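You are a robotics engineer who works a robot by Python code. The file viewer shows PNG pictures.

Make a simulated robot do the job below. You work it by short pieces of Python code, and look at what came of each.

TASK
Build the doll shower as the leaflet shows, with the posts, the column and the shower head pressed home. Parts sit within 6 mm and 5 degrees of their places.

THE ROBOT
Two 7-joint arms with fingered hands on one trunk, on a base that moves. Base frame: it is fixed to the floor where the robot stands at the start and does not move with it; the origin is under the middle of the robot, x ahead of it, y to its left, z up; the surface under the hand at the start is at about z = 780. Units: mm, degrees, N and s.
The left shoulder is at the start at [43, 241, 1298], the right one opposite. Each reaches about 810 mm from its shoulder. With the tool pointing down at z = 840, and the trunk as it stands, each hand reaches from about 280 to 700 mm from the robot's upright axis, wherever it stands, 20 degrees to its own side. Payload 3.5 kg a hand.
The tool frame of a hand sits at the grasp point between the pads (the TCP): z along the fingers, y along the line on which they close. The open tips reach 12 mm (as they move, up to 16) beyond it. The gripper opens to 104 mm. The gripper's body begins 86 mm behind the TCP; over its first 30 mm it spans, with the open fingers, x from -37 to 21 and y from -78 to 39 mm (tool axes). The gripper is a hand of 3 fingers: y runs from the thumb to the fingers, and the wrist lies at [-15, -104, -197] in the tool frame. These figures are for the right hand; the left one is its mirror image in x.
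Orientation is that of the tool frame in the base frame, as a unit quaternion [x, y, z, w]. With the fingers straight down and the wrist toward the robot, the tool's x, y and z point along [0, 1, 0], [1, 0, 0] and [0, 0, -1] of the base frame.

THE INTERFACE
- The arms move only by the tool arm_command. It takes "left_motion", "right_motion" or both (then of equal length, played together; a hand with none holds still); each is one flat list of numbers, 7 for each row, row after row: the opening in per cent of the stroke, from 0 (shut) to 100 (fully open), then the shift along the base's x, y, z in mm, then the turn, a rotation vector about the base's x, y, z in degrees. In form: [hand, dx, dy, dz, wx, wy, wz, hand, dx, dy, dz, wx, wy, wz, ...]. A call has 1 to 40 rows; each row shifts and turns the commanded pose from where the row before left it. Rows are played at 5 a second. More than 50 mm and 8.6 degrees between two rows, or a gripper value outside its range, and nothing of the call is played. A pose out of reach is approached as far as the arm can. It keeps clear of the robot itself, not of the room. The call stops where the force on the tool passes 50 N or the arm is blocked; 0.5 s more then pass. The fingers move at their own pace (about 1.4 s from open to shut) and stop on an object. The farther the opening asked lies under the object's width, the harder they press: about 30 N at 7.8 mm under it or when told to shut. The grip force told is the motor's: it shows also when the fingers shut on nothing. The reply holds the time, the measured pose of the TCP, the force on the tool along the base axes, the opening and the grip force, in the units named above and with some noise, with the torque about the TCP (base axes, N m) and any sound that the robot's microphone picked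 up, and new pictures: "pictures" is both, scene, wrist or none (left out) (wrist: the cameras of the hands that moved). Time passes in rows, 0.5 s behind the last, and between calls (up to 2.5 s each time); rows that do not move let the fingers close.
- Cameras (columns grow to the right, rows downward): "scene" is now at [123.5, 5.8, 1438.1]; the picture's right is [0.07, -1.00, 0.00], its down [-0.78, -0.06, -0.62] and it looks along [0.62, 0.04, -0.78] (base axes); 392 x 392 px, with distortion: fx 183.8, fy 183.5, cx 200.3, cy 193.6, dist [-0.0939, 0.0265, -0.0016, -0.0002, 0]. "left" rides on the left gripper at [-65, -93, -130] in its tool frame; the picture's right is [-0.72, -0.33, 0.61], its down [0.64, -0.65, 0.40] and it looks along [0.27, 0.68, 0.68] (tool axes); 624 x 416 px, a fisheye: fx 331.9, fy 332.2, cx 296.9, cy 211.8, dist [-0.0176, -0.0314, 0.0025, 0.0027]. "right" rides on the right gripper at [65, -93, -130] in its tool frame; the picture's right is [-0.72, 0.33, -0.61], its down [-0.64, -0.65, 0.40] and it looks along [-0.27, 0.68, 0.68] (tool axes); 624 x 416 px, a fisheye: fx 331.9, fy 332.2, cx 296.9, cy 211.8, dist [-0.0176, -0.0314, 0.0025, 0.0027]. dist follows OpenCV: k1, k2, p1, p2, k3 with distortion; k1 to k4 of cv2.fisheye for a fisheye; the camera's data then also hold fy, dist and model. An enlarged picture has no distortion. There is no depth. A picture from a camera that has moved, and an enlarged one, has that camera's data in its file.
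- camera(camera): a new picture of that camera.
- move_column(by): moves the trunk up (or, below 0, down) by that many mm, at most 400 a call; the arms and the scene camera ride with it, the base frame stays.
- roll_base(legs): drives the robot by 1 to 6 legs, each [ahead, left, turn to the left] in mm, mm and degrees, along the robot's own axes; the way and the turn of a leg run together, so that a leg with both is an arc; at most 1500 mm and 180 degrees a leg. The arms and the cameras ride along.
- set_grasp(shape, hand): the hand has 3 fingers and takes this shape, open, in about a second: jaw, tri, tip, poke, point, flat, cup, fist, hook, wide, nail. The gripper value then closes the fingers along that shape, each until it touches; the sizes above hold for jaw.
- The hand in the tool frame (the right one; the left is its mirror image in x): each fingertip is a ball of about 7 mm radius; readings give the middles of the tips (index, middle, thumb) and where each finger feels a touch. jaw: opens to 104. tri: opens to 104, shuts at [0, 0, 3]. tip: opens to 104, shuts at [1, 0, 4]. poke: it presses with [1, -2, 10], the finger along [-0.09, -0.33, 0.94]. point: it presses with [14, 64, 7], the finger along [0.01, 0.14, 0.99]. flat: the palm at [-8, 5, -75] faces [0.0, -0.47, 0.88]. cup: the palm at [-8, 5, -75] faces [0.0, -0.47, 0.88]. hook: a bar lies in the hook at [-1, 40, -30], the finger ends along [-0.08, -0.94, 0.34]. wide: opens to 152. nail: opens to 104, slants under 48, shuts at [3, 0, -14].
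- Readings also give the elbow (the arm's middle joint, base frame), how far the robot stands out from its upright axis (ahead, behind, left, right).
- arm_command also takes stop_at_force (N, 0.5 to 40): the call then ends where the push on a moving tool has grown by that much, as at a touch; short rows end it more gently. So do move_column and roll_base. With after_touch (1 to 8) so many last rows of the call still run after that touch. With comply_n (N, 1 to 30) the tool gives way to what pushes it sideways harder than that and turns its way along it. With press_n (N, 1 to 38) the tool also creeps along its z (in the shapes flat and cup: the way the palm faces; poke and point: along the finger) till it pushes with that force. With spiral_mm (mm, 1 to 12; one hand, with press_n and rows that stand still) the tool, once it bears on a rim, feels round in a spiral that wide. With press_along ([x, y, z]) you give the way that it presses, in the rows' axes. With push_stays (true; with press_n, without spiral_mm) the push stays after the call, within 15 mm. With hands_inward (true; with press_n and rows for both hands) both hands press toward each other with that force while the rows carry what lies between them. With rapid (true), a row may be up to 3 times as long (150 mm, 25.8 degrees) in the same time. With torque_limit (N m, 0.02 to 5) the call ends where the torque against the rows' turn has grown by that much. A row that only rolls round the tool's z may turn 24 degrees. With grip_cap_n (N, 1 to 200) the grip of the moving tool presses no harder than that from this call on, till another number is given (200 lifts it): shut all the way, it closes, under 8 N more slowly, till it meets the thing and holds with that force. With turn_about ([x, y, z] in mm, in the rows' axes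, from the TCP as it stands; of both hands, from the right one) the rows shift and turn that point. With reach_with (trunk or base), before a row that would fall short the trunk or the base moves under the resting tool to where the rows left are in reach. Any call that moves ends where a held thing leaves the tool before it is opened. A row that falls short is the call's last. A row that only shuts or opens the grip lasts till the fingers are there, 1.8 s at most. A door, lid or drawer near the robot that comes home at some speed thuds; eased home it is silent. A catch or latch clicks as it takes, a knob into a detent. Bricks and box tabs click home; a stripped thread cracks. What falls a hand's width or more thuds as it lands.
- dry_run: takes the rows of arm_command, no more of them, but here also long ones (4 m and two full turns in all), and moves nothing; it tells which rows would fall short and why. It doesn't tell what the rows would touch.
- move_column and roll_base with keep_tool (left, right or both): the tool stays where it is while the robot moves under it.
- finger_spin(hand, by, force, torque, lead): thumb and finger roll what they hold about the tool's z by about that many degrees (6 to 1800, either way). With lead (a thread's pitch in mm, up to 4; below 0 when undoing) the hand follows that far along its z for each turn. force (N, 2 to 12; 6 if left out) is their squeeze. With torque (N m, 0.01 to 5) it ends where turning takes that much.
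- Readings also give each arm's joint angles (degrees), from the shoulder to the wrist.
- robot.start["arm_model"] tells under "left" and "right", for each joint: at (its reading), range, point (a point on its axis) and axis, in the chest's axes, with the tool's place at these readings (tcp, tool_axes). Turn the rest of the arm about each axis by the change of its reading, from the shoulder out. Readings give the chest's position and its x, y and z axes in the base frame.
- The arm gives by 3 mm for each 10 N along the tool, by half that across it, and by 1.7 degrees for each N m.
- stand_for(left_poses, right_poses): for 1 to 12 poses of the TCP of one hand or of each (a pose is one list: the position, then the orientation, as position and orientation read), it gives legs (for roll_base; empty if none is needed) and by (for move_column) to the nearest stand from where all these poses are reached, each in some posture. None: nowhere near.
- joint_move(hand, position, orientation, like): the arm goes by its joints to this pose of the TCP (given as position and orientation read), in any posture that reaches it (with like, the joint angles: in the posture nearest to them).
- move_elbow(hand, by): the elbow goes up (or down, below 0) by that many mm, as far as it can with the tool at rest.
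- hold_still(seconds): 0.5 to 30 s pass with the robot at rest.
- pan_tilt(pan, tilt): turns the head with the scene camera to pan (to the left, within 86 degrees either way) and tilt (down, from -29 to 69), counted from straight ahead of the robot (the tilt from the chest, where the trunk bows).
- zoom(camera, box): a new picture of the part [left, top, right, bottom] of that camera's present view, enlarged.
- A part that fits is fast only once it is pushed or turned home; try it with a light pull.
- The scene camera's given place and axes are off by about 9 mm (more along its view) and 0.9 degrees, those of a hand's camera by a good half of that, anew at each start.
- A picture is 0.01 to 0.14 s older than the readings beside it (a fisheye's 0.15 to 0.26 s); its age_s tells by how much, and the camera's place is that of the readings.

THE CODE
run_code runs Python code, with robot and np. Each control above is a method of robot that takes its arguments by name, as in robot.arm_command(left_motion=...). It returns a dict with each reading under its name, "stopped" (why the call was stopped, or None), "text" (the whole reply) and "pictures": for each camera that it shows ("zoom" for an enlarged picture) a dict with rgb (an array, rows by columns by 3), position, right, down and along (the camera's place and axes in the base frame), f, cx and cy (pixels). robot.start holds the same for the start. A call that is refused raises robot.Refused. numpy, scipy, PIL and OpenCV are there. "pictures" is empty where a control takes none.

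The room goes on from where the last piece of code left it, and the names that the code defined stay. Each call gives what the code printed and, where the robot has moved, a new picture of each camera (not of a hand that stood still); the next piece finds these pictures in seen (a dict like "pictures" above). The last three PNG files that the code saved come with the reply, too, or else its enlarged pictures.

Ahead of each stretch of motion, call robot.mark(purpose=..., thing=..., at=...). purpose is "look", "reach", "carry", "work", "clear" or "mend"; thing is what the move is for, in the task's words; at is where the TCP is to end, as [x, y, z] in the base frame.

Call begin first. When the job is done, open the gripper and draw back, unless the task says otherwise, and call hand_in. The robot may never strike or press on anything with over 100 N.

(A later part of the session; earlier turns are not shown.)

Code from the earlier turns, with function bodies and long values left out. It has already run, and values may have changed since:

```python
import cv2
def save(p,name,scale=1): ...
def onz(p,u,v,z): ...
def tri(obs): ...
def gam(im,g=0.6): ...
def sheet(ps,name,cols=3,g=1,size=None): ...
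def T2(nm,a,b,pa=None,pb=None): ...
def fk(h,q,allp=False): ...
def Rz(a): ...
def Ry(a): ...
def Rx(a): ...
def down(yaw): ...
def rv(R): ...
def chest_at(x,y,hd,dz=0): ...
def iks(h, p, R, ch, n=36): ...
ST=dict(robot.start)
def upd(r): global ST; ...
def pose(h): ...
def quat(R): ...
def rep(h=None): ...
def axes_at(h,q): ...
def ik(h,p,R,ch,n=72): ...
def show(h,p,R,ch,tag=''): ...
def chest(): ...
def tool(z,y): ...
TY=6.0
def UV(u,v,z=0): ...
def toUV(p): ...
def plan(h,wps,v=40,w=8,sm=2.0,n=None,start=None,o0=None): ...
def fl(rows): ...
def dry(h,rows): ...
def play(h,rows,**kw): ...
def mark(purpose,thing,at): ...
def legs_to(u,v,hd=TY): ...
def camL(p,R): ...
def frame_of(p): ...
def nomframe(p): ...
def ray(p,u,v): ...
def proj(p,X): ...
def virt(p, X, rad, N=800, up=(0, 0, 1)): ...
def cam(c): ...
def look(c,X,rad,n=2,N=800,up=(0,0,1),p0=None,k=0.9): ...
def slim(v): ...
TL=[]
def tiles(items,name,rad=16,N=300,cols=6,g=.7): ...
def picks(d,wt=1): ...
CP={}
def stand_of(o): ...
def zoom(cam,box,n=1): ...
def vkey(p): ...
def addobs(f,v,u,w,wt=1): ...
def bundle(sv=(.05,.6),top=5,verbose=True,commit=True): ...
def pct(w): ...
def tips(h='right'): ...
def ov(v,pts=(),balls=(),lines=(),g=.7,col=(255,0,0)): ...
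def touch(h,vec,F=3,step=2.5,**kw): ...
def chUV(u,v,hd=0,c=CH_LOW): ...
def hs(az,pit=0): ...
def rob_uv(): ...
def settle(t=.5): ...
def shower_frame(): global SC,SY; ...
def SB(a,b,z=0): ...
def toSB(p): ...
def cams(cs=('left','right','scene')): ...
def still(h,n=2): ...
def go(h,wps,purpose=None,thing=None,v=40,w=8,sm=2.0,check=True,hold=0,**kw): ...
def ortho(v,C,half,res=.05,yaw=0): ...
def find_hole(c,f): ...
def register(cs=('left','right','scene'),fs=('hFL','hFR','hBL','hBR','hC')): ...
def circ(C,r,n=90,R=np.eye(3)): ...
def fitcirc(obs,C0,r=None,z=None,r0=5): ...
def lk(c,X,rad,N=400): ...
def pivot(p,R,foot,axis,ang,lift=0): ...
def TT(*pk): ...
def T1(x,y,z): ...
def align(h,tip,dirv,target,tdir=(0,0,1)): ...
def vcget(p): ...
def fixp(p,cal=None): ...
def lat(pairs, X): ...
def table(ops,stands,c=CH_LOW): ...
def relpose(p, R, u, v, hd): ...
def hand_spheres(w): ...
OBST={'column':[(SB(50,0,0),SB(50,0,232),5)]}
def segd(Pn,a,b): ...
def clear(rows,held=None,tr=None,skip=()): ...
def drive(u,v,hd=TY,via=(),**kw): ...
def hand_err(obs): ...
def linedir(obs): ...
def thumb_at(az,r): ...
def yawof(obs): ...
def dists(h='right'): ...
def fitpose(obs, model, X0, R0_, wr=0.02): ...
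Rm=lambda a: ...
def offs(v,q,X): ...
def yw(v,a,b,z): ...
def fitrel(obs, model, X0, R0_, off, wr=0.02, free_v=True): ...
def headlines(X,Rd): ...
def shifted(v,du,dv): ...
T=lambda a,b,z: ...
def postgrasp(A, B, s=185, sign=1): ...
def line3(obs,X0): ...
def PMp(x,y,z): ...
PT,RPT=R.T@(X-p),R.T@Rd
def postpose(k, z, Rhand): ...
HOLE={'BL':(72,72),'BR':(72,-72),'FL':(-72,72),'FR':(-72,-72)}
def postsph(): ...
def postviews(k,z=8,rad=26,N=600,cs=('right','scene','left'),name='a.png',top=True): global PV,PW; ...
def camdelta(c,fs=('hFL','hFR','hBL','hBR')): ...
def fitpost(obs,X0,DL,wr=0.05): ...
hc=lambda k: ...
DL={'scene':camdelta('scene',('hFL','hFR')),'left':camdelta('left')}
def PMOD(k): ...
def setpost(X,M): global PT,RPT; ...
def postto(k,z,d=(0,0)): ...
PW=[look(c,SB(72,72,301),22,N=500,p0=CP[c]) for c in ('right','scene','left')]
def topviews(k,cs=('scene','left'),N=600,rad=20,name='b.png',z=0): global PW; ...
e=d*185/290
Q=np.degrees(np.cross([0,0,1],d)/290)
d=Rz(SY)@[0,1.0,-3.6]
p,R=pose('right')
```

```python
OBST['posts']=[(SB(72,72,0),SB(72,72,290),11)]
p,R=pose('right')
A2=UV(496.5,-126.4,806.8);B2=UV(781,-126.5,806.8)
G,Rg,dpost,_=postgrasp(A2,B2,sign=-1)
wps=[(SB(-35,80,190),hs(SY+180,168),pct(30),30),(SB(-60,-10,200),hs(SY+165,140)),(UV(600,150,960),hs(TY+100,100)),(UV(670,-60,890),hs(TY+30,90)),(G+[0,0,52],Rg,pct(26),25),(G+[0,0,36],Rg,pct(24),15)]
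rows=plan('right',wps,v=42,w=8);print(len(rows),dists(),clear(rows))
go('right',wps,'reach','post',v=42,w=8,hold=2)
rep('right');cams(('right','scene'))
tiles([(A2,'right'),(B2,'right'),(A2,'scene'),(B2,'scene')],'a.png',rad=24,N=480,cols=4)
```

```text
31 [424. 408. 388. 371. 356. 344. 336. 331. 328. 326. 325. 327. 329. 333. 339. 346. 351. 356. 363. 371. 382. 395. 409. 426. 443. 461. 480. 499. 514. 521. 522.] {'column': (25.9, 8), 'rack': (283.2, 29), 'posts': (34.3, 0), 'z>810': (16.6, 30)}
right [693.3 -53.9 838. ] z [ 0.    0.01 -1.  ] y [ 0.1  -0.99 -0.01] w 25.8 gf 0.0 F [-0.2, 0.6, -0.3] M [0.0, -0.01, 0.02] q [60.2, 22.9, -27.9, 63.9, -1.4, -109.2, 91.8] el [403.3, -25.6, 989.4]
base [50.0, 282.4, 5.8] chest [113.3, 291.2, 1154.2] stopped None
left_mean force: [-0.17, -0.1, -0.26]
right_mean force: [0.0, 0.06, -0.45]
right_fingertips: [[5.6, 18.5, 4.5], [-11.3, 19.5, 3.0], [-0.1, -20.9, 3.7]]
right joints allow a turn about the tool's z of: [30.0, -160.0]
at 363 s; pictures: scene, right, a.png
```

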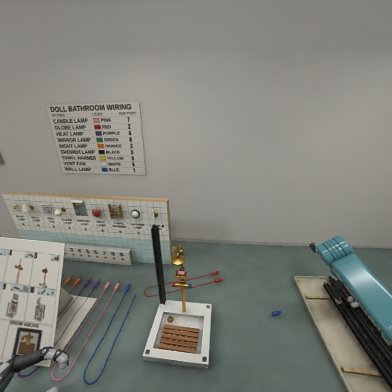

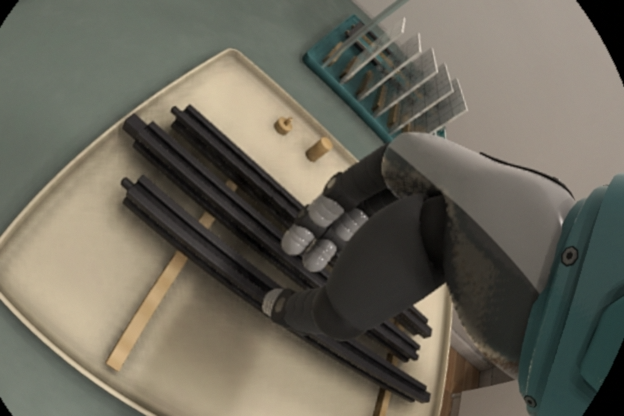

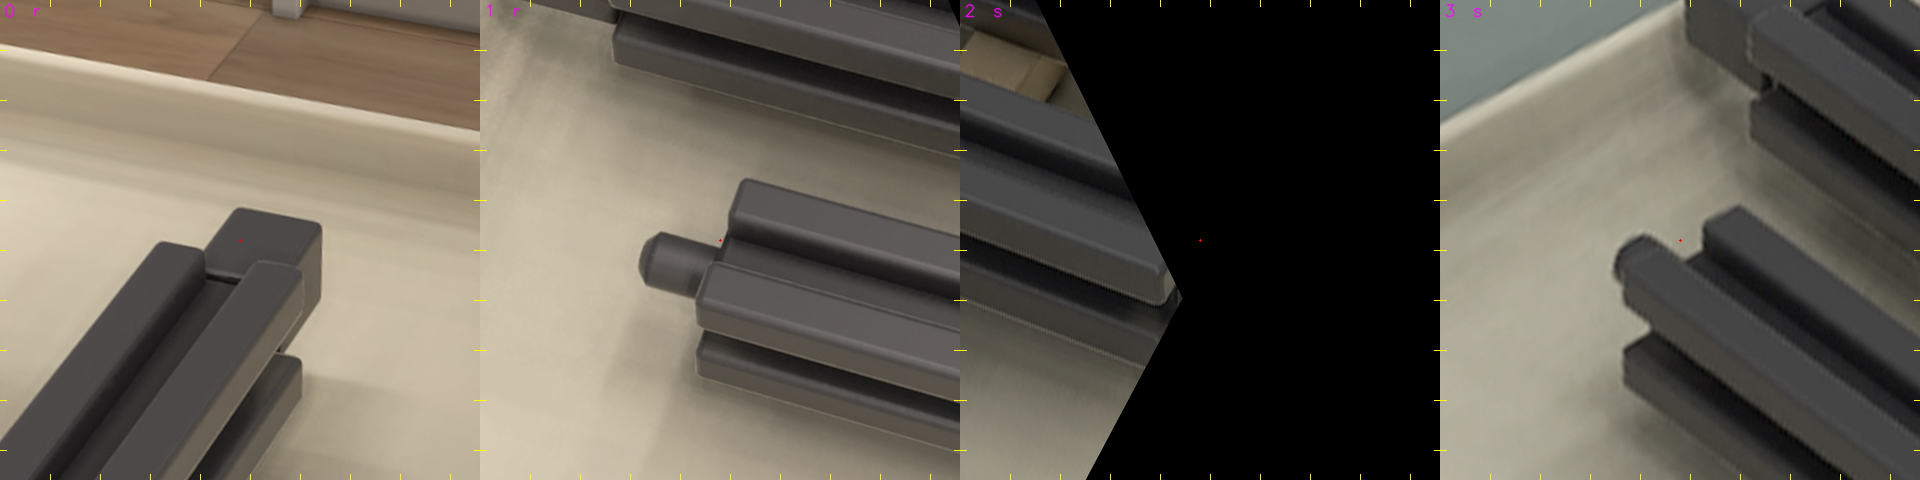

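```python
A=np.array([onz(TL[0][1],*q,806.8) for q in [(160,241),(304,268)]]);B=np.array([onz(TL[1][1],*q,806.8) for q in [(265,178),(216,300)]])
print([toUV(x) for x in [*A,*B]])
G,Rg,dpost,Lp=postgrasp(A.mean(0),B.mean(0),sign=-1);print(toUV(G),Lp)
G1=G+Rz(TY)@[0,0.8,0]
go('right',[(G1+[0,0,16],Rg,pct(22),12)],'reach','post',sm=1)
p,R=pose('right');d=G1-p
mark('reach','post',G1)
r=play('right',[[pct(22),d[0],d[1],d[2]/5,0,0,0]]+[[pct(22),0,0,d[2]/5,0,0,0]]*4,stop_at_force=3)
print(toUV(pose('right')[0]),ST['right_wrist_force'])
if pose('right')[0][2]<G[2]+2.5:
    play('right',[[0]*7]*2,grip_cap_n=18)
    p,R=pose('right');mark('carry','post',p+[0,0,35])
    Rpost0=np.c_[[0,0,1],np.cross(dpost,[0,0,1]),dpost];setpost(A.mean(0)-[0,0,7.7],Rpost0)
    play('right',[[0,0,0,5,0,0,0],[0,0,0,10,0,0,0],[0,0,0,12,0,0,0],[0,0,0,8,0,0,0]]+[[0]*7]*1)
rep('right');cams(('right',));p,R=pose('right')
tiles([(p+R@PT,'right'),(p+R@(PT+RPT@[0,0,284]),'right')],'a.png',rad=24,N=480,cols=2)
Pf,Rf=postpose('FL',27,hs(SY+90,0))
wps=[(p+[-5,5,45],R,0,25),(UV(660,-20,985),hs(TY+25,50)),(UV(600,170,1030),hs(TY+65,12)),(UV(535,350,1030),Rf),(Pf+[0,0,8],Rf,0,25),(Pf,Rf,0,12)]
rows=plan('right',wps,v=42,w=7);print(len(rows),dists(),clear(rows,held=postsph()))
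print(robot.dry_run(right_motion=fl(rows))['text'])
```

```text
[array([ 499.64, -133.7 ,  806.8 ]), array([ 499.25, -118.52,  806.8 ]), array([ 780.84, -134.35,  806.8 ]), array([ 781.01, -119.13,  806.8 ])]
[ 686.94 -126.53  802.6 ] 281.47735894577374
STOPPED: stopped in row 4 (right hand): the force on the tool changed by as much as was asked; the commanded pose now lies on the row's line, as far along as the tool got
[ 687.12 -124.81  812.3 ] [0.4, -0.8, 0.8]
right [696.4 -52.3 812.3] z [-0.01 -0.   -1.  ] y [ 0.1  -0.99 -0.  ] w 21.6 gf 0.1 F [0.4, -0.8, 0.8] M [-0.04, -0.02, -0.01] q [59.7, 21.1, -28.3, 58.9, -2.3, -105.1, 92.9] el [402.5, -16.9, 984.6]
base [50.0, 282.4, 5.8] chest [113.2, 291.2, 1154.2] stopped stopped in row 4 (right hand): the force on the tool changed by as much as was asked; the commanded pose now lies on the row's line, as far along as the tool got
right_fingertips: [[5.9, 18.6, 4.1], [-11.1, 18.5, 3.5], [-0.1, -19.1, 3.2]]
right_touch: [-, [-11.3, 30.8, 3.4], -]
right joints allow a turn about the tool's z of: [20.0, -150.0]
stopped in row 4 (right hand): the force on the tool changed by as much as was asked; the commanded pose now lies on the row's line, as far along as the tool got
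40 [531. 525. 509. 482. 451. 422. 395. 370. 347. 327. 309. 295. 284. 276. 272. 271. 273. 275. 279. 284. 294. 307. 321. 335. 350. 365. 382. 400. 418. 436. 456.
 476. 496. 516. 537. 558. 580. 599. 611. 615.] {'column': (39.9, 22), 'rack': (290.3, 0), 'posts': (110.2, 32), 'z>810': (-280.4, 39)}
right hand would fall short: row 38, 39, 40 (row 38: the arm is stretched; short by 21.0 mm and 0.0 degrees; the last pose is in reach with the trunk moved by -100.0 mm; with reach_with the robot looks for a place from which the rows are in reach)
right fingertips at the last pose, as now bent (base frame): [[495.0, 496.0, 653.0], [494.0, 496.0, 636.0], [457.0, 494.0, 646.0]]
at 365 s; pictures: scene, right, a.png
```

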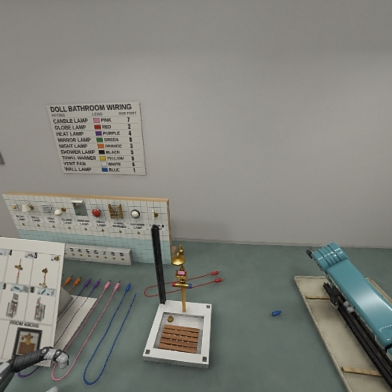

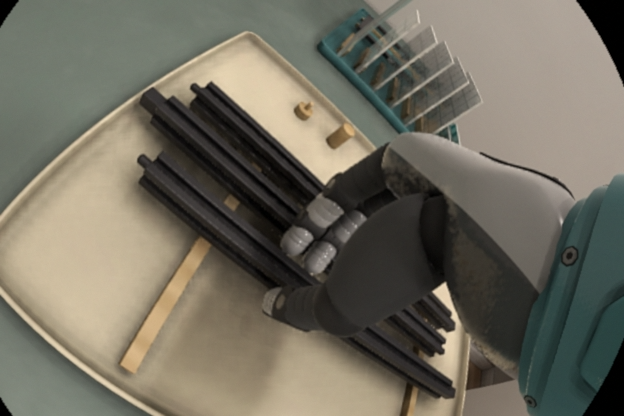

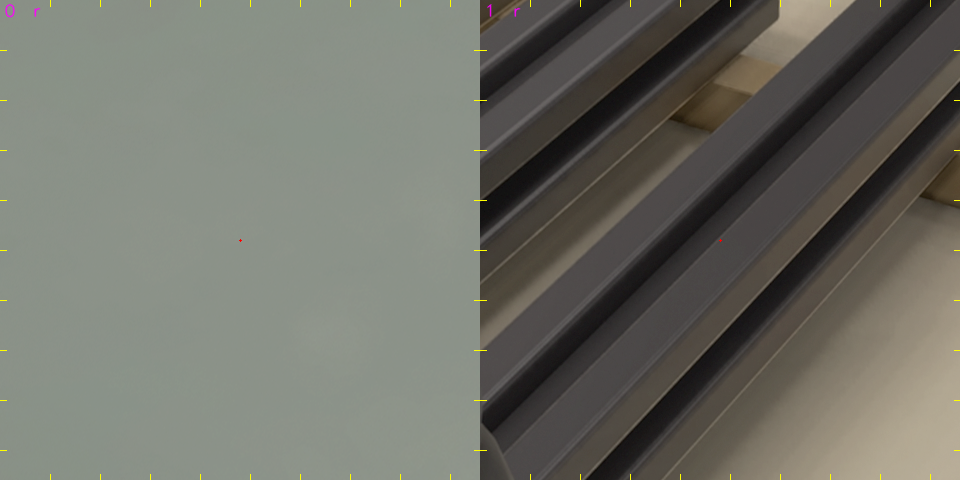

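```python
p,R=pose('right');mark('reach','post',G+Rz(TY)@[0,11,0])
dz=G[2]-p[2]
rows=[[pct(22),*(Rz(TY)@[0,a,b]),0,0,0] for a,b in ((3,0),(3,-1.5),(2.5,-2.5),(1.5,-3),(0,dz+7))]
r=play('right',rows,stop_at_force=4)
print(toUV(pose('right')[0]),ST['right_wrist_force'],ST.get('right_touch'))
if pose('right')[0][2]<G[2]+2.5:
    play('right',[[0]*7]*2,grip_cap_n=18)
    p,R=pose('right');mark('carry','post',p+[0,0,35])
    Rpost0=np.c_[[0,0,1],np.cross(dpost,[0,0,1]),dpost];setpost(p+R@[-2.5,-1,3.5]-185*dpost,Rpost0)
    play('right',[[0,0,0,5,0,0,0],[0,0,0,10,0,0,0],[0,0,0,12,0,0,0],[0,0,0,8,0,0,0]]+[[0]*7]*1)
    rep('right');cams(('right',));p,R=pose('right')
    tiles([(p+R@PT,'right'),(p+R@(PT+RPT@[0,0,284]),'right')],'a.png',rad=24,N=480,cols=2)
    Pf,Rf=postpose('FL',27,hs(SY+90,0))
    wps=[(p+[-5,5,45],R,0,25),(UV(680,0,985),hs(TY+25,50)),(UV(630,190,1030),hs(TY+65,12)),(UV(535,350,1030),Rf),(Pf+[0,0,8],Rf,0,25),(Pf,Rf,0,12)]
    rows=plan('right',wps,v=42,w=7);print(len(rows),dists(),clear(rows,held=postsph()))
    print(robot.dry_run(right_motion=fl(rows))['text'])
```

```text
[ 685.61 -116.2   801.9 ] [-0.3, 0.3, 0.6] [None, [-10.6, 40.5, -5.4], None]
right [693.9 -42.8 837.1] z [-0.01 -0.   -1.  ] y [ 0.1  -0.99  0.  ] w 10.8 gf 17.3 F [0.4, 0.2, -1.5] M [0.03, -0.01, 0.04] q [60.8, 21.0, -27.8, 62.5, -2.8, -109.5, 91.8] el [404.6, -16.4, 991.8]
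base [50.0, 282.4, 5.8] chest [113.3, 291.1, 1154.2] stopped None
right_fingertips: [[5.9, 11.1, 4.0], [-9.9, 12.7, 4.3], [0.2, -12.5, 2.2]]
right_touch: [[6.1, 8.0, 5.4], [-11.0, 9.3, 2.9], [0.0, -7.8, 4.1]]
right joints allow a turn about the tool's z of: [30.0, -160.0]
28 [523. 518. 504. 482. 455. 430. 406. 385. 365. 347. 332. 319. 308. 301. 298. 297. 300. 302. 303. 303. 306. 313. 322. 332. 342. 352. 359. 360.] {'column': (22.2, 24), 'rack': (301.6, 0), 'posts': (97.2, 27), 'z>810': (-0.4, 27)}
every row is in reach
right fingertips at the last pose, as now bent (base frame): [[490.0, 497.0, 1025.0], [492.0, 497.0, 1009.0], [466.0, 494.0, 1019.0]]
at 369 s; pictures: scene, right, a.png
```

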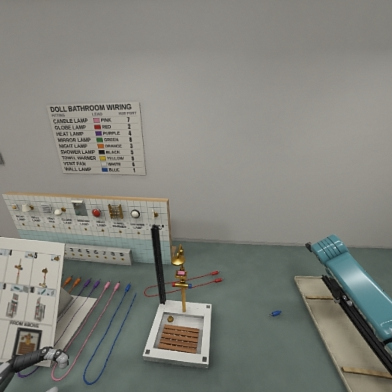

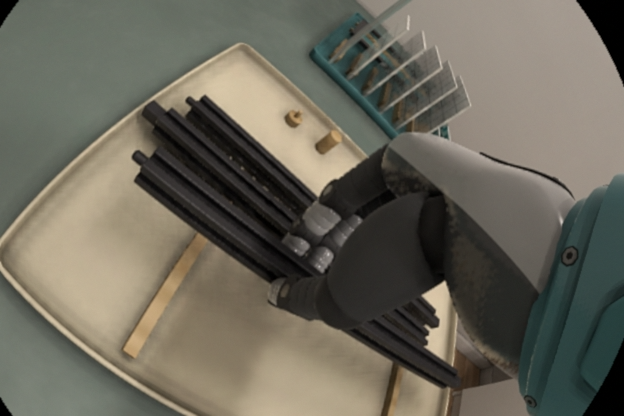

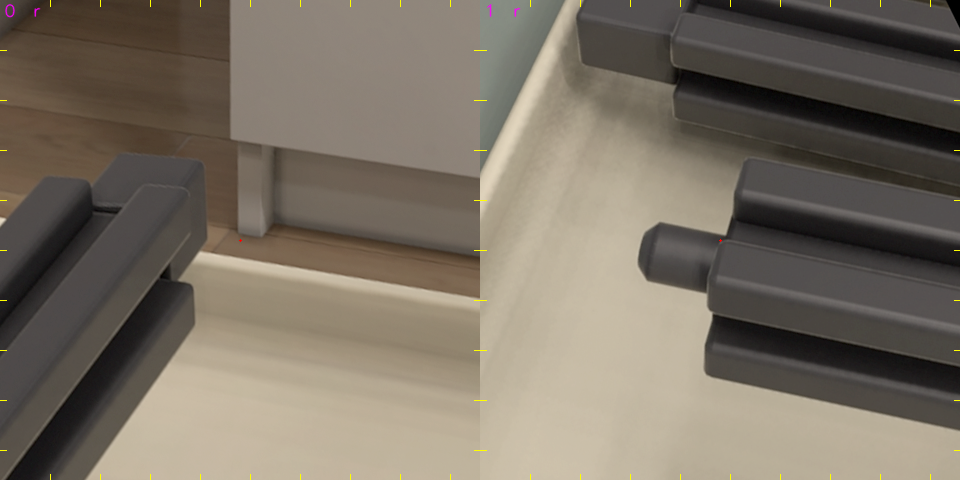

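```python
go('right',wps,'carry','post',v=42,w=7,hold=2)
rep('right');cams()
DL={'scene':camdelta('scene'),'left':camdelta('left'),'right':np.zeros(3)}
postviews('FL',z=12,rad=28)
```

```text
right [ 479.5  492.6 1019.6] z [-0.08  1.   -0.01] y [1.   0.08 0.  ] w 11.3 gf 17.9 F [0.7, 0.5, -0.7] M [-0.01, 0.01, -0.02] q [25.3, -0.4, -44.6, 114.9, 14.0, -35.8, 88.6] el [254.9, 85.1, 868.0]
base [50.0, 282.4, 5.8] chest [113.2, 291.2, 1154.5] stopped None
left_mean force: [0.27, 0.02, 0.4]
right_mean force: [0.34, 0.21, -0.78]
right_fingertips: [[7.3, 11.4, 3.8], [-9.5, 12.9, 3.7], [1.8, -12.4, 1.5]]
right_touch: [[6.6, 8.5, 5.5], [-11.8, 9.6, 3.5], [0.8, -6.8, 2.6]]
right joints allow a turn about the tool's z of: [30.0, -330.0]
scene 2 delta [ 0.09 -0.15 -0.33]
left 2 delta [-1.02 -1.14 -0.45]
at 375 s; pictures: scene, right, a.png, b.png
```

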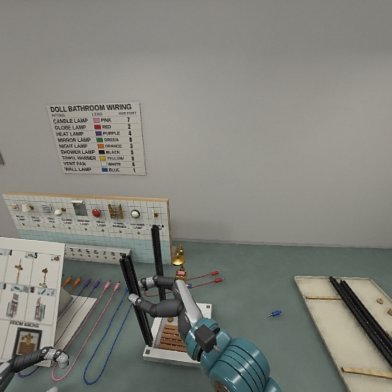

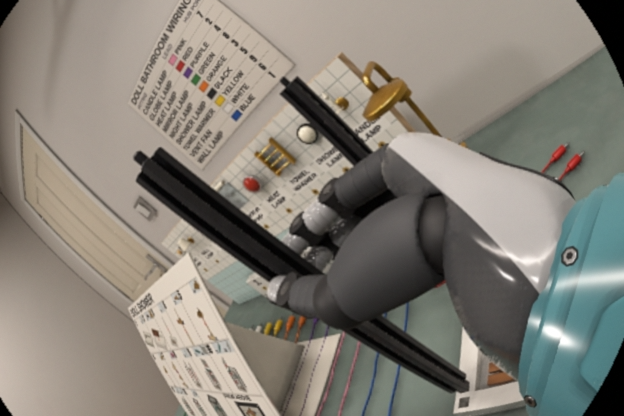

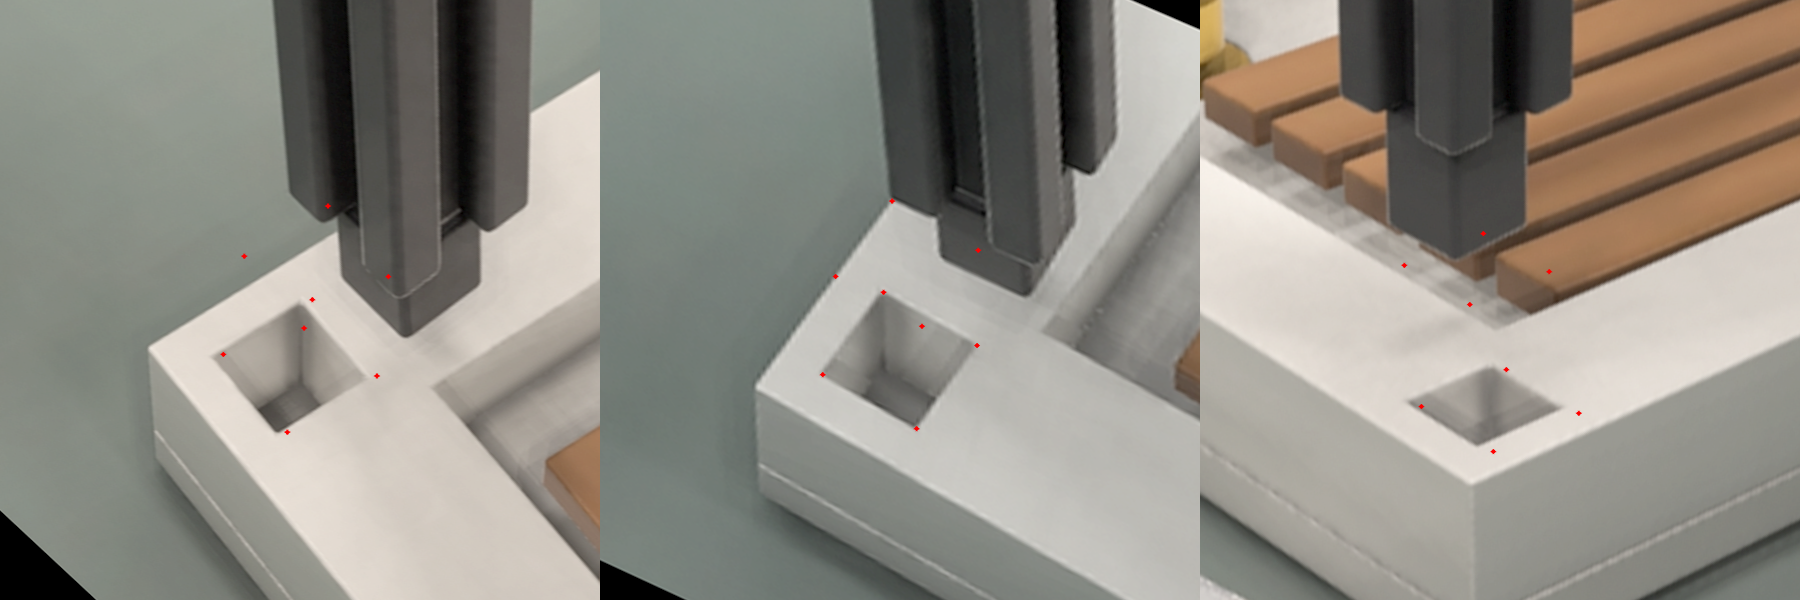

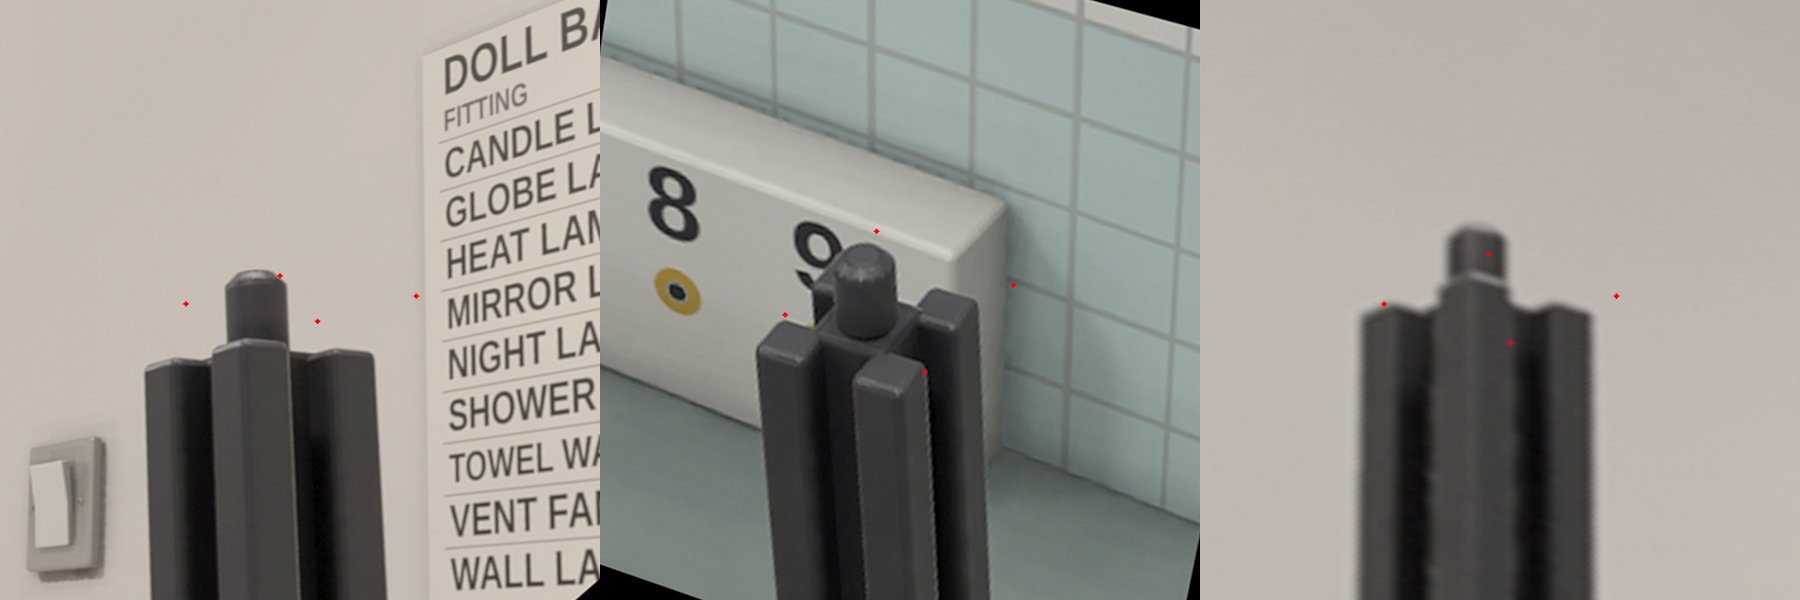

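```python
def PMOD(k):
    s={'FL':(-1,1),'FR':(-1,-1),'BR':(1,-1),'BL':(1,1),'C':(0,0)}[k[1:]]
    h,z={'t':(4.8,-13.7),'s':(7.5,0),'T':(7.5,283),'p':(0,291.5),'h':(5.3,0)}[k[0]]
    return np.array([s[0]*h,s[1]*h,z],float)
def OB(v,**k): return [(v,*q,n) for n,q in k.items()]
def HE(v,k,**c): return hand_err([(v,*q,SB(*HOLE[k],0)+Rz(SY)@PMOD('h'+n)) for n,q in c.items()])
DL['right']=HE(PV[0],'FL',FL=(213,355),BL=(302,301),BR=(367,378),FR=(278,434));DL['left']=HE(PV[2],'FL',BL=(206,401),BR=(293,366),FR=(364,408),FL=(278,446));print(DL)
obs=OB(PV[0],tFL=(341,276),tFR=(404,338),tBR=(481,284),sFL=(289,190),sFR=(400,298),sBR=(528,203))+OB(PV[1],tFL=(339,257),tFR=(430,297),tBR=(475,222),sFL=(292,199),sFR=(437,266),sBR=(516,135))+OB(PV[2],tBL=(189,220),tFL=(255,260),tFR=(326,224),sBL=(141,91),sFL=(253,153),sFR=(372,97))+OB(PW[0],TFL=(145,369),TFR=(240,343),TBR=(374,353))+OB(PW[1],TFL=(156,349),TFR=(292,394),TBR=(378,300),pC=(265,261))+OB(PW[2],TBL=(161,316),TFL=(272,274),TFR=(392,313))
X,M=fitpost(obs,SB(-72,72,27),DL);setpost(X,M)
Pf,Rf=postto('FL',17)
go('right',[(Pf+[0,0,5],Rf,0,6),(Pf,Rf,0,4)],'carry','post',w=2,hold=2,sm=1)
rep('right');cams()
postviews('FL',z=6,rad=18,N=600,top=False)
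```

```text
{'scene': array([ 0.09, -0.15, -0.33]), 'left': array([-0.96, -0.97, -0.36]), 'right': array([ 0.89, -0.29,  0.02])}
tenon tip [-61.59  66.57  12.95] top [-71.87  75.69 311.64] rot [-1.8  -1.92  3.37] res [ 0.1 -0.1  0.4  0.3  0.5 -0.   0.5  0.1  0.1  0.   0.2  0.2 -0.2 -0.1 -0.3  0.1  0.1 -0.3 -0.1 -0.3 -0.3 -0.2 -0.2  0.2 -0.1  0.4  0.1  0.2  0.3  0.1  0.3
  0.7  0.1  0.3 -0.1  0.4  0.1 -1.7  0.4 -1.7 -0.2 -1.5 -0.2  0.3  0.2  0.4 -0.6  0.6 -0.6 -0.3 -0.3  0.8 -0.3  0.9 -0.4  0.9]
right [ 475.9  490.7 1007.9] z [-0.03  1.    0.03] y [ 1.    0.03 -0.03] w 11.3 gf 18.0 F [0.4, 0.3, -0.6] M [0.03, 0.0, 0.0] q [21.3, -1.4, -45.2, 115.3, 7.0, -34.1, 93.6] el [235.9, 89.6, 860.8]
base [50.0, 282.4, 5.8] chest [113.2, 291.1, 1154.5] stopped None
left_mean force: [0.23, -0.31, -0.32]
right_mean force: [0.12, 0.06, -0.51]
right_fingertips: [[7.3, 11.4, 3.8], [-9.5, 12.9, 3.7], [1.8, -12.4, 1.5]]
right_touch: [[5.6, 7.5, 3.9], [-10.5, 9.4, 2.9], [0.8, -7.1, 3.0]]
right joints allow a turn about the tool's z of: [20.0, -320.0]
at 376 s; pictures: scene, right, a.png
```

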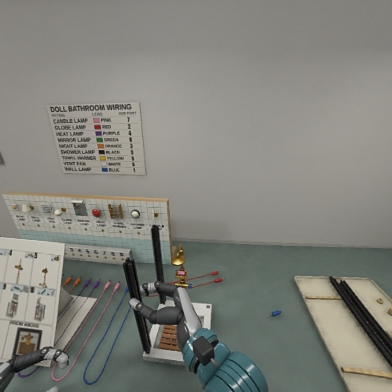

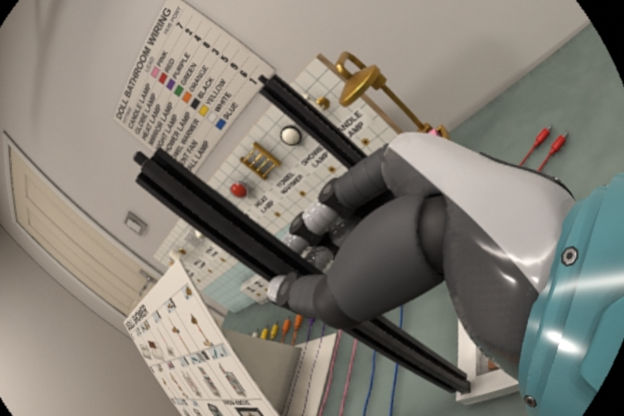

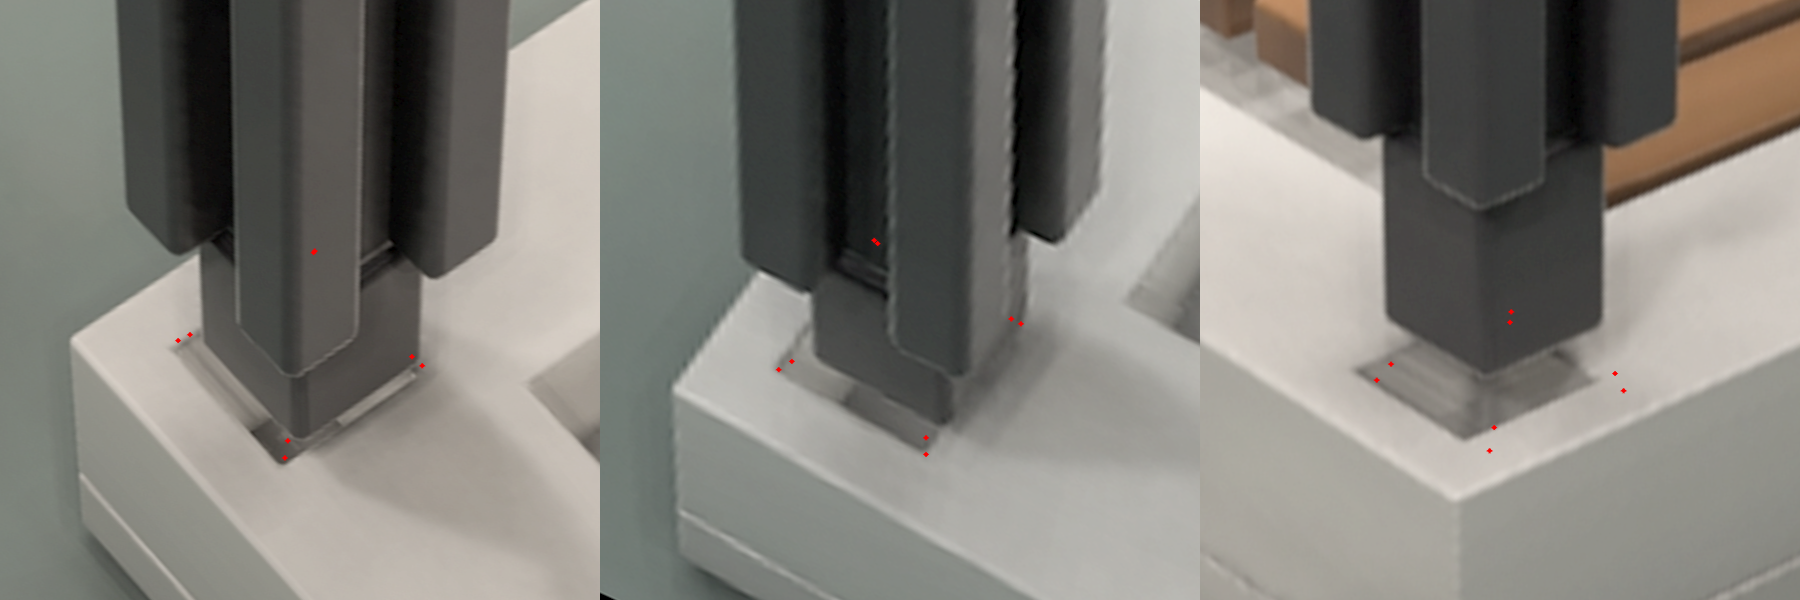

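```python
def insert(k,d,press=True):
    p,R=pose('right');mark('work','post',p+d+[0,0,-17])
    play('right',[[0,*d,0,0,0],[0]*7])
    r=touch('right',[0,0,-19],F=5,step=2.5)
    dz=p[2]-pose('right')[0][2];print('sank',dz,ST['right_wrist_force'])
    if dz>8 and press:
        f0=ST['right_wrist_force'][2]
        r=touch('right',[0,0,-30],F=20-f0,step=3);print('pressed',p[2]-pose('right')[0][2],ST['right_wrist_force'],[l for l in ST['text'].split('\n') if 'heard' in l])
    return dz
d=lat([(PV[0],310,297.5),(PV[1],321,299),(PV[2],294,273.5)],SB(-72,72,0));print(d@Rz(SY))
insert('FL',d)
rep('right');cams()
postviews('FL',z=6,rad=18,N=500,top=False)
DL['scene']=camdelta('scene',('hFR','hBR'));DL['left']=camdelta('left',('hFR','hBR'))
topviews('FL')
```

```text
[0.11 1.55 0.  ]
STOPPED: stopped in row 4 (right hand): the force on the tool changed by as much as was asked; the commanded pose now lies on the row's line, as far along as the tool got
sank 1.1000000000000227 [-0.4, 0.0, 2.0]
right [ 476.5  493.3 1006.8] z [-0.03  1.    0.03] y [ 1.    0.03 -0.03] w 11.3 gf 18.1 F [-0.4, 0.0, 2.0] M [0.03, -0.04, 0.01] q [21.0, -1.6, -45.2, 114.8, 6.9, -33.4, 93.3] el [232.2, 90.6, 858.5]
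base [50.0, 282.4, 5.8] chest [113.0, 291.0, 1154.5] stopped stopped in row 4 (right hand): the force on the tool changed by as much as was asked; the commanded pose now lies on the row's line, as far along as the tool got
right_fingertips: [[5.9, 12.2, 4.1], [-9.5, 12.9, 3.7], [0.7, -12.1, 3.6]]
right_touch: [[5.9, 8.6, 3.8], [-10.3, 9.3, 2.8], [1.6, -6.8, 3.3]]
right joints allow a turn about the tool's z of: [20.0, -320.0]
stopped in row 4 (right hand): the force on the tool changed by as much as was asked; the commanded pose now lies on the row's line, as far along as the tool got
scene 1 delta [-0.25 -0.37 -0.21]
left 1 delta [-1.31 -0.64 -0.77]
ideal pin columns [np.float64(297.4), np.float64(280.4)]
at 378 s; pictures: scene, a.png, b.png
```

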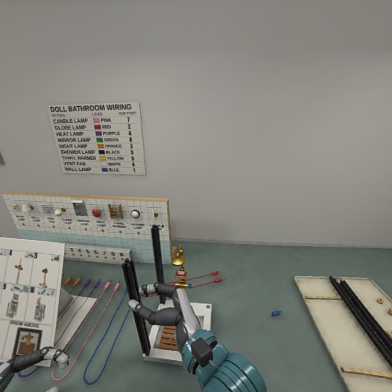

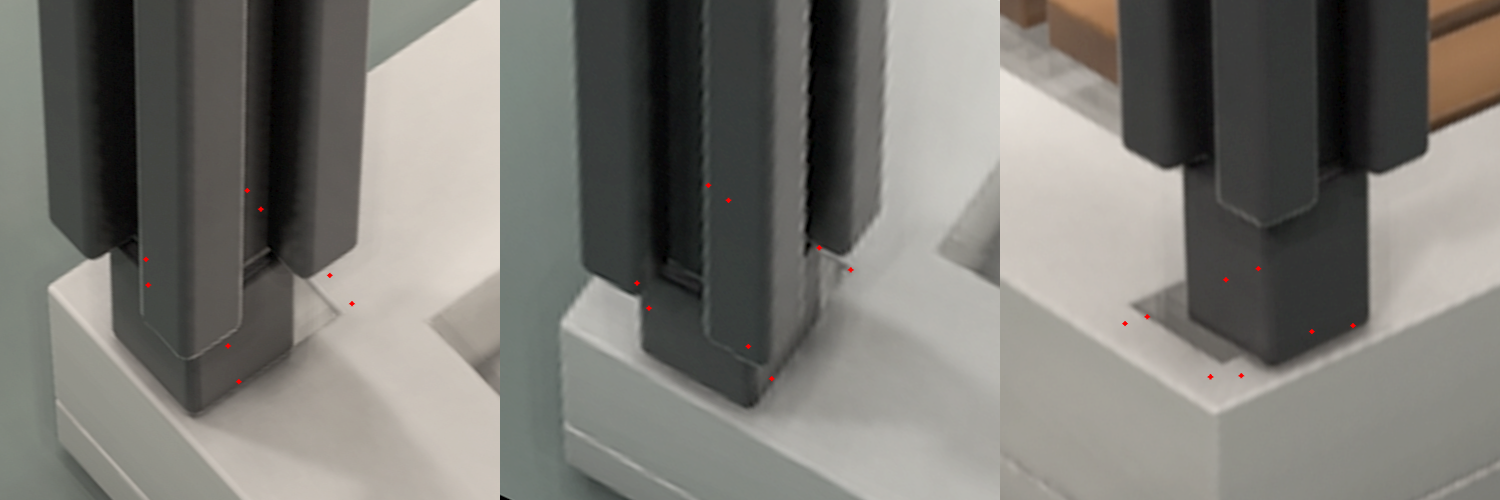

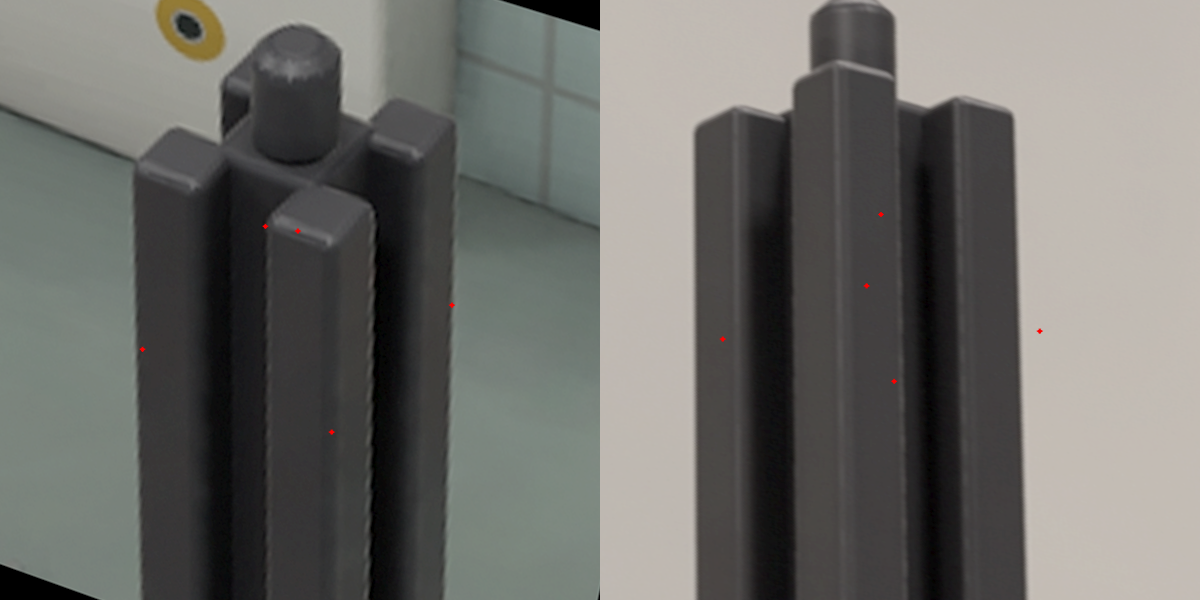

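```python
def fixpost(db,dt,dz=0,hold=2,purpose='carry'):
    # db, dt: wanted shifts of the tenon tip and of the top
    p,R=pose('right');s=(p[2]-(p+R@PT)[2]+13.7)/297
    e=db*(1-s)+dt*s;Q=np.degrees(np.cross([0,0,1],dt-db)/297)
    mark(purpose,'post',p+e+[0,0,dz])
    rows=([[0,0,0,dz,0,0,0]] if dz>0 else [])+[[0,*e[:2],min(dz,0),*Q]]+[[0]*7]*hold
    return play('right',rows)
db=lat([(PV[0],202,238),(PV[1],231,249),(PV[2],277,228)],SB(-72,72,0));dt=lat([(PW[0],296,297.4),(PW[1],255,280.4)],SB(-72,72,290));print(db@Rz(SY),dt@Rz(SY))
fixpost(db,dt,3.0,3,'mend')
rep('right');cams()
postviews('FL',z=4,rad=14,N=600,top=False)
```

```text
[4.14 1.08 0.  ] [-1.38 -1.02  0.  ]
right [ 477.4  491.3 1009.8] z [-0.03  1.    0.03] y [ 1.    0.03 -0.01] w 11.3 gf 18.3 F [-0.8, -0.2, -1.4] M [-0.01, 0.0, 0.03] q [22.8, 0.1, -46.8, 114.6, 4.6, -32.0, 97.2] el [241.4, 82.6, 862.3]
base [50.0, 282.4, 5.8] chest [113.2, 291.1, 1154.6] stopped None
left_mean force: [0.11, 0.04, 0.14]
right_mean force: [0.38, -0.29, -0.4]
right_fingertips: [[5.8, 12.0, 3.6], [-9.5, 12.9, 3.7], [-0.1, -12.2, 2.9]]
right_touch: [[4.8, 8.2, 3.6], [-11.6, 8.9, 2.3], [0.1, -7.0, 3.4]]
right joints allow a turn about the tool's z of: [30.0, -320.0]
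at 380 s; pictures: scene, a.png
```

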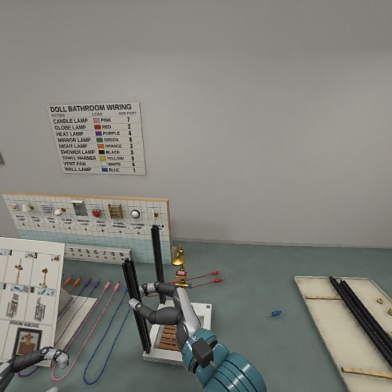

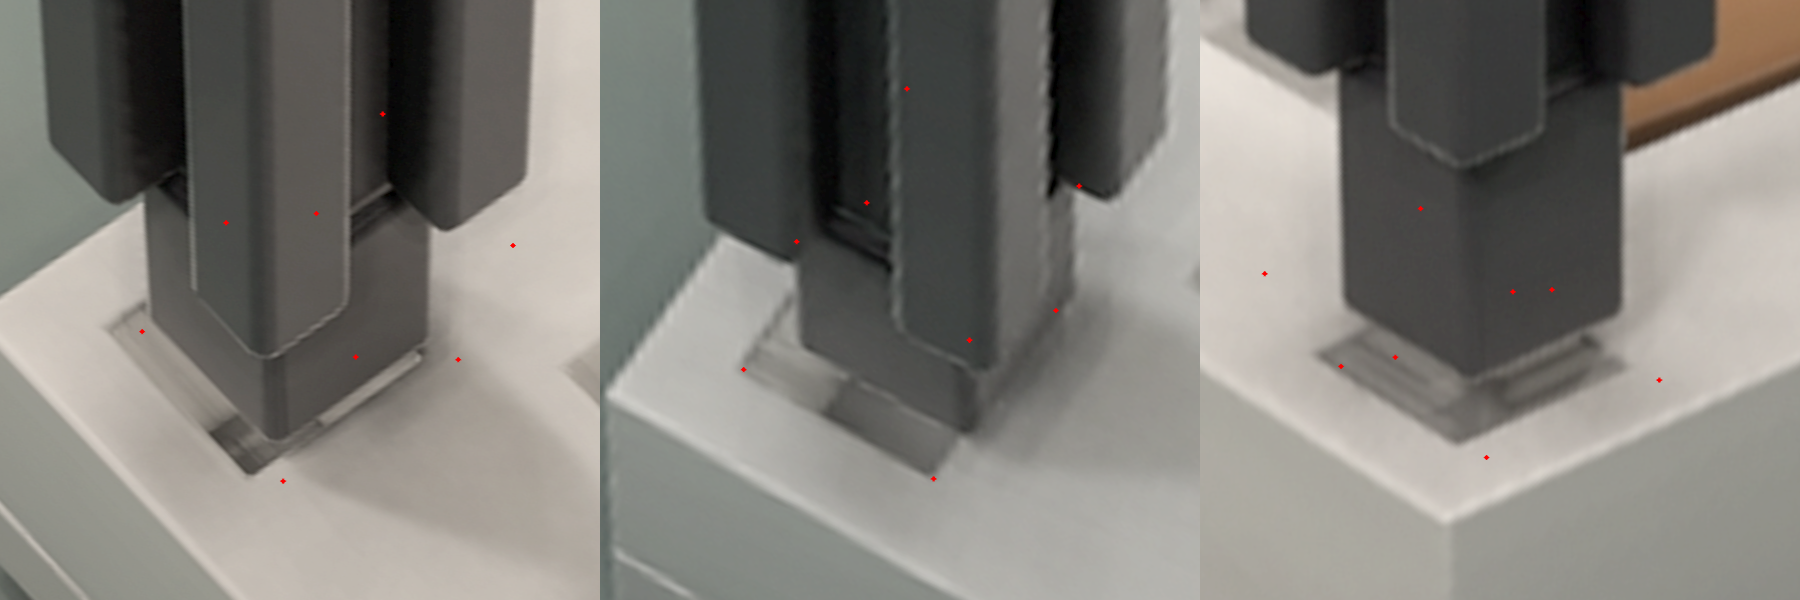

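```python
db=lat([(PV[0],288.5,263),(PV[1],336,298),(PV[2],282.5,271)],SB(-72,72,0));print(db@Rz(SY))
fixpost(db*0.9,db*0.9,-1.3,3)
rep('right');cams()
postviews('FL',z=4,rad=14,N=600,top=False)
```

```text
[-0.71  1.39  0.  ]
right [ 475.4  492.4 1005.7] z [-0.03  1.    0.03] y [ 1.    0.03 -0.01] w 11.2 gf 18.0 F [-0.1, 0.0, -0.2] M [0.02, 0.02, 0.01] q [22.5, 0.0, -46.9, 114.5, 4.4, -31.8, 97.1] el [237.5, 85.1, 862.7]
base [50.0, 282.4, 5.8] chest [113.2, 291.1, 1154.6] stopped None
left_mean force: [-0.29, -0.11, 0.05]
right_mean force: [0.43, 0.03, -0.47]
right_fingertips: [[5.6, 10.5, 3.9], [-9.5, 12.9, 3.7], [-0.1, -12.2, 2.9]]
right_touch: [[4.9, 8.5, 4.0], [-10.8, 8.2, 3.5], [-0.2, -8.1, 2.7]]
right joints allow a turn about the tool's z of: [30.0, -320.0]
at 380 s; pictures: scene, a.png
```

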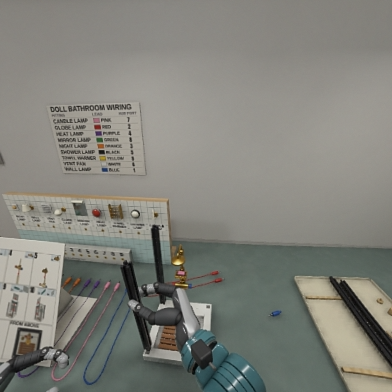

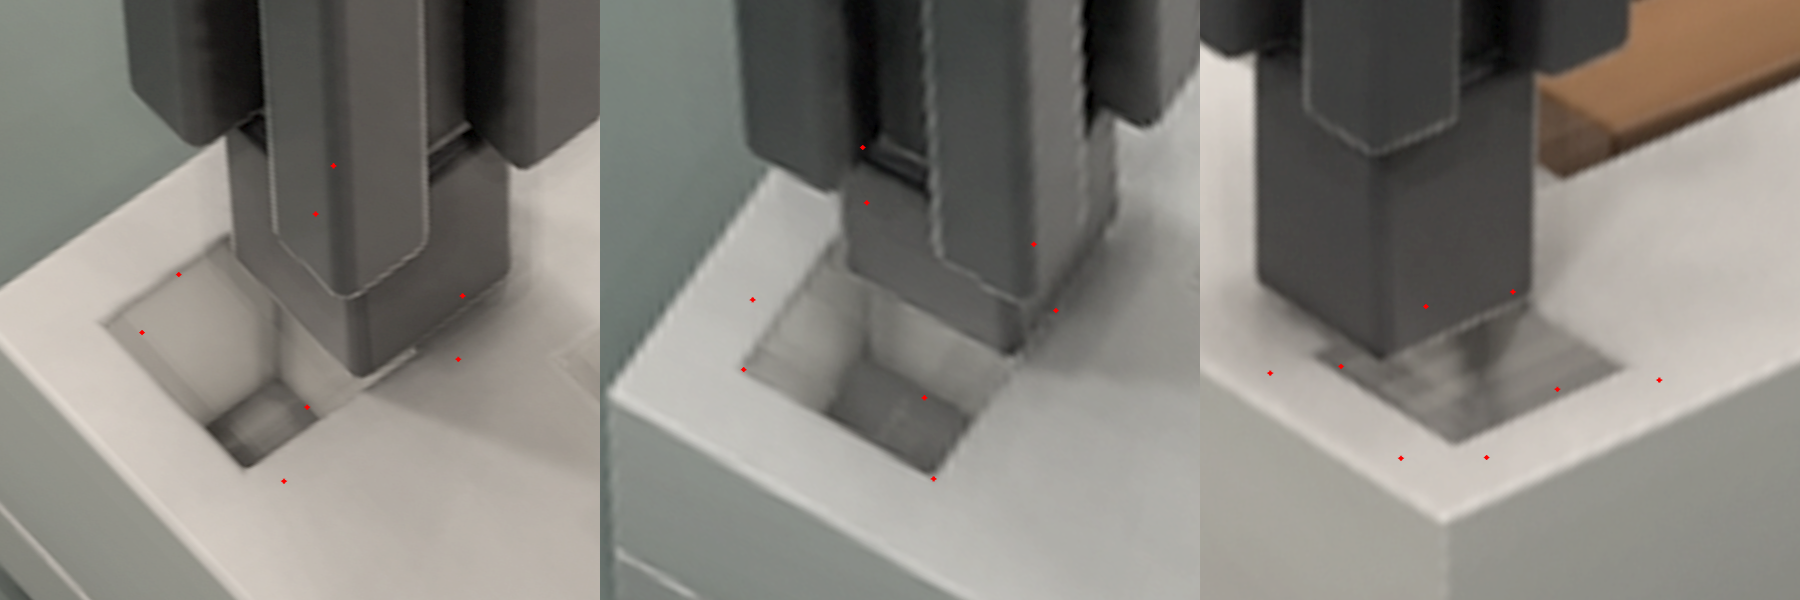

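```python
def edges(v,row,lo=0,hi=None,th=None):
    g=cv2.GaussianBlur(gam(v['rgb'],.7).mean(2).astype(np.float32),(0,0),2)[row-6:row+7].mean(0);d=np.gradient(g);hi=hi or len(g)
    a=lo+np.argmin(d[lo:hi]);b=lo+np.argmax(d[lo:hi]);return a,b
p0L=CP['left']
for i in range(6):
    settle(.5);v=look('left',SB(-72,72,4),14,N=600,p0=p0L)
    print(ST['clock'] if 'clock' in ST else '',edges(v,230),ST['right_fingertips'],ST['right_finger_force'],ST['right_position'])
sheet([v],'a.png',1,g=.7)
```

```text
380.9 (np.int64(57), np.int64(334)) [[5.6, 10.5, 3.9], [-9.5, 12.9, 3.7], [-0.1, -12.2, 2.9]] 18.3 [475.4, 492.4, 1005.8]
381.4 (np.int64(56), np.int64(333)) [[5.6, 10.5, 3.9], [-9.5, 12.9, 3.7], [-0.1, -12.2, 2.9]] 17.9 [475.4, 492.4, 1005.8]
381.9 (np.int64(58), np.int64(335)) [[5.6, 10.5, 3.9], [-9.5, 12.9, 3.7], [-0.1, -12.2, 2.9]] 18.4 [475.4, 492.4, 1005.7]
382.4 (np.int64(52), np.int64(333)) [[5.6, 10.5, 3.9], [-11.7, 12.9, 3.8], [-0.1, -12.2, 2.9]] 18.5 [475.4, 492.4, 1005.7]
383.0 (np.int64(49), np.int64(330)) [[5.6, 10.5, 3.9], [-11.7, 12.9, 3.8], [-0.1, -12.2, 2.9]] 18.0 [475.4, 492.4, 1005.7]
383.5 (np.int64(48), np.int64(330)) [[5.6, 10.5, 3.9], [-11.7, 12.9, 3.8], [-0.1, -12.2, 2.9]] 17.4 [475.4, 492.4, 1005.7]
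at 383 s; pictures: scene, a.png
```

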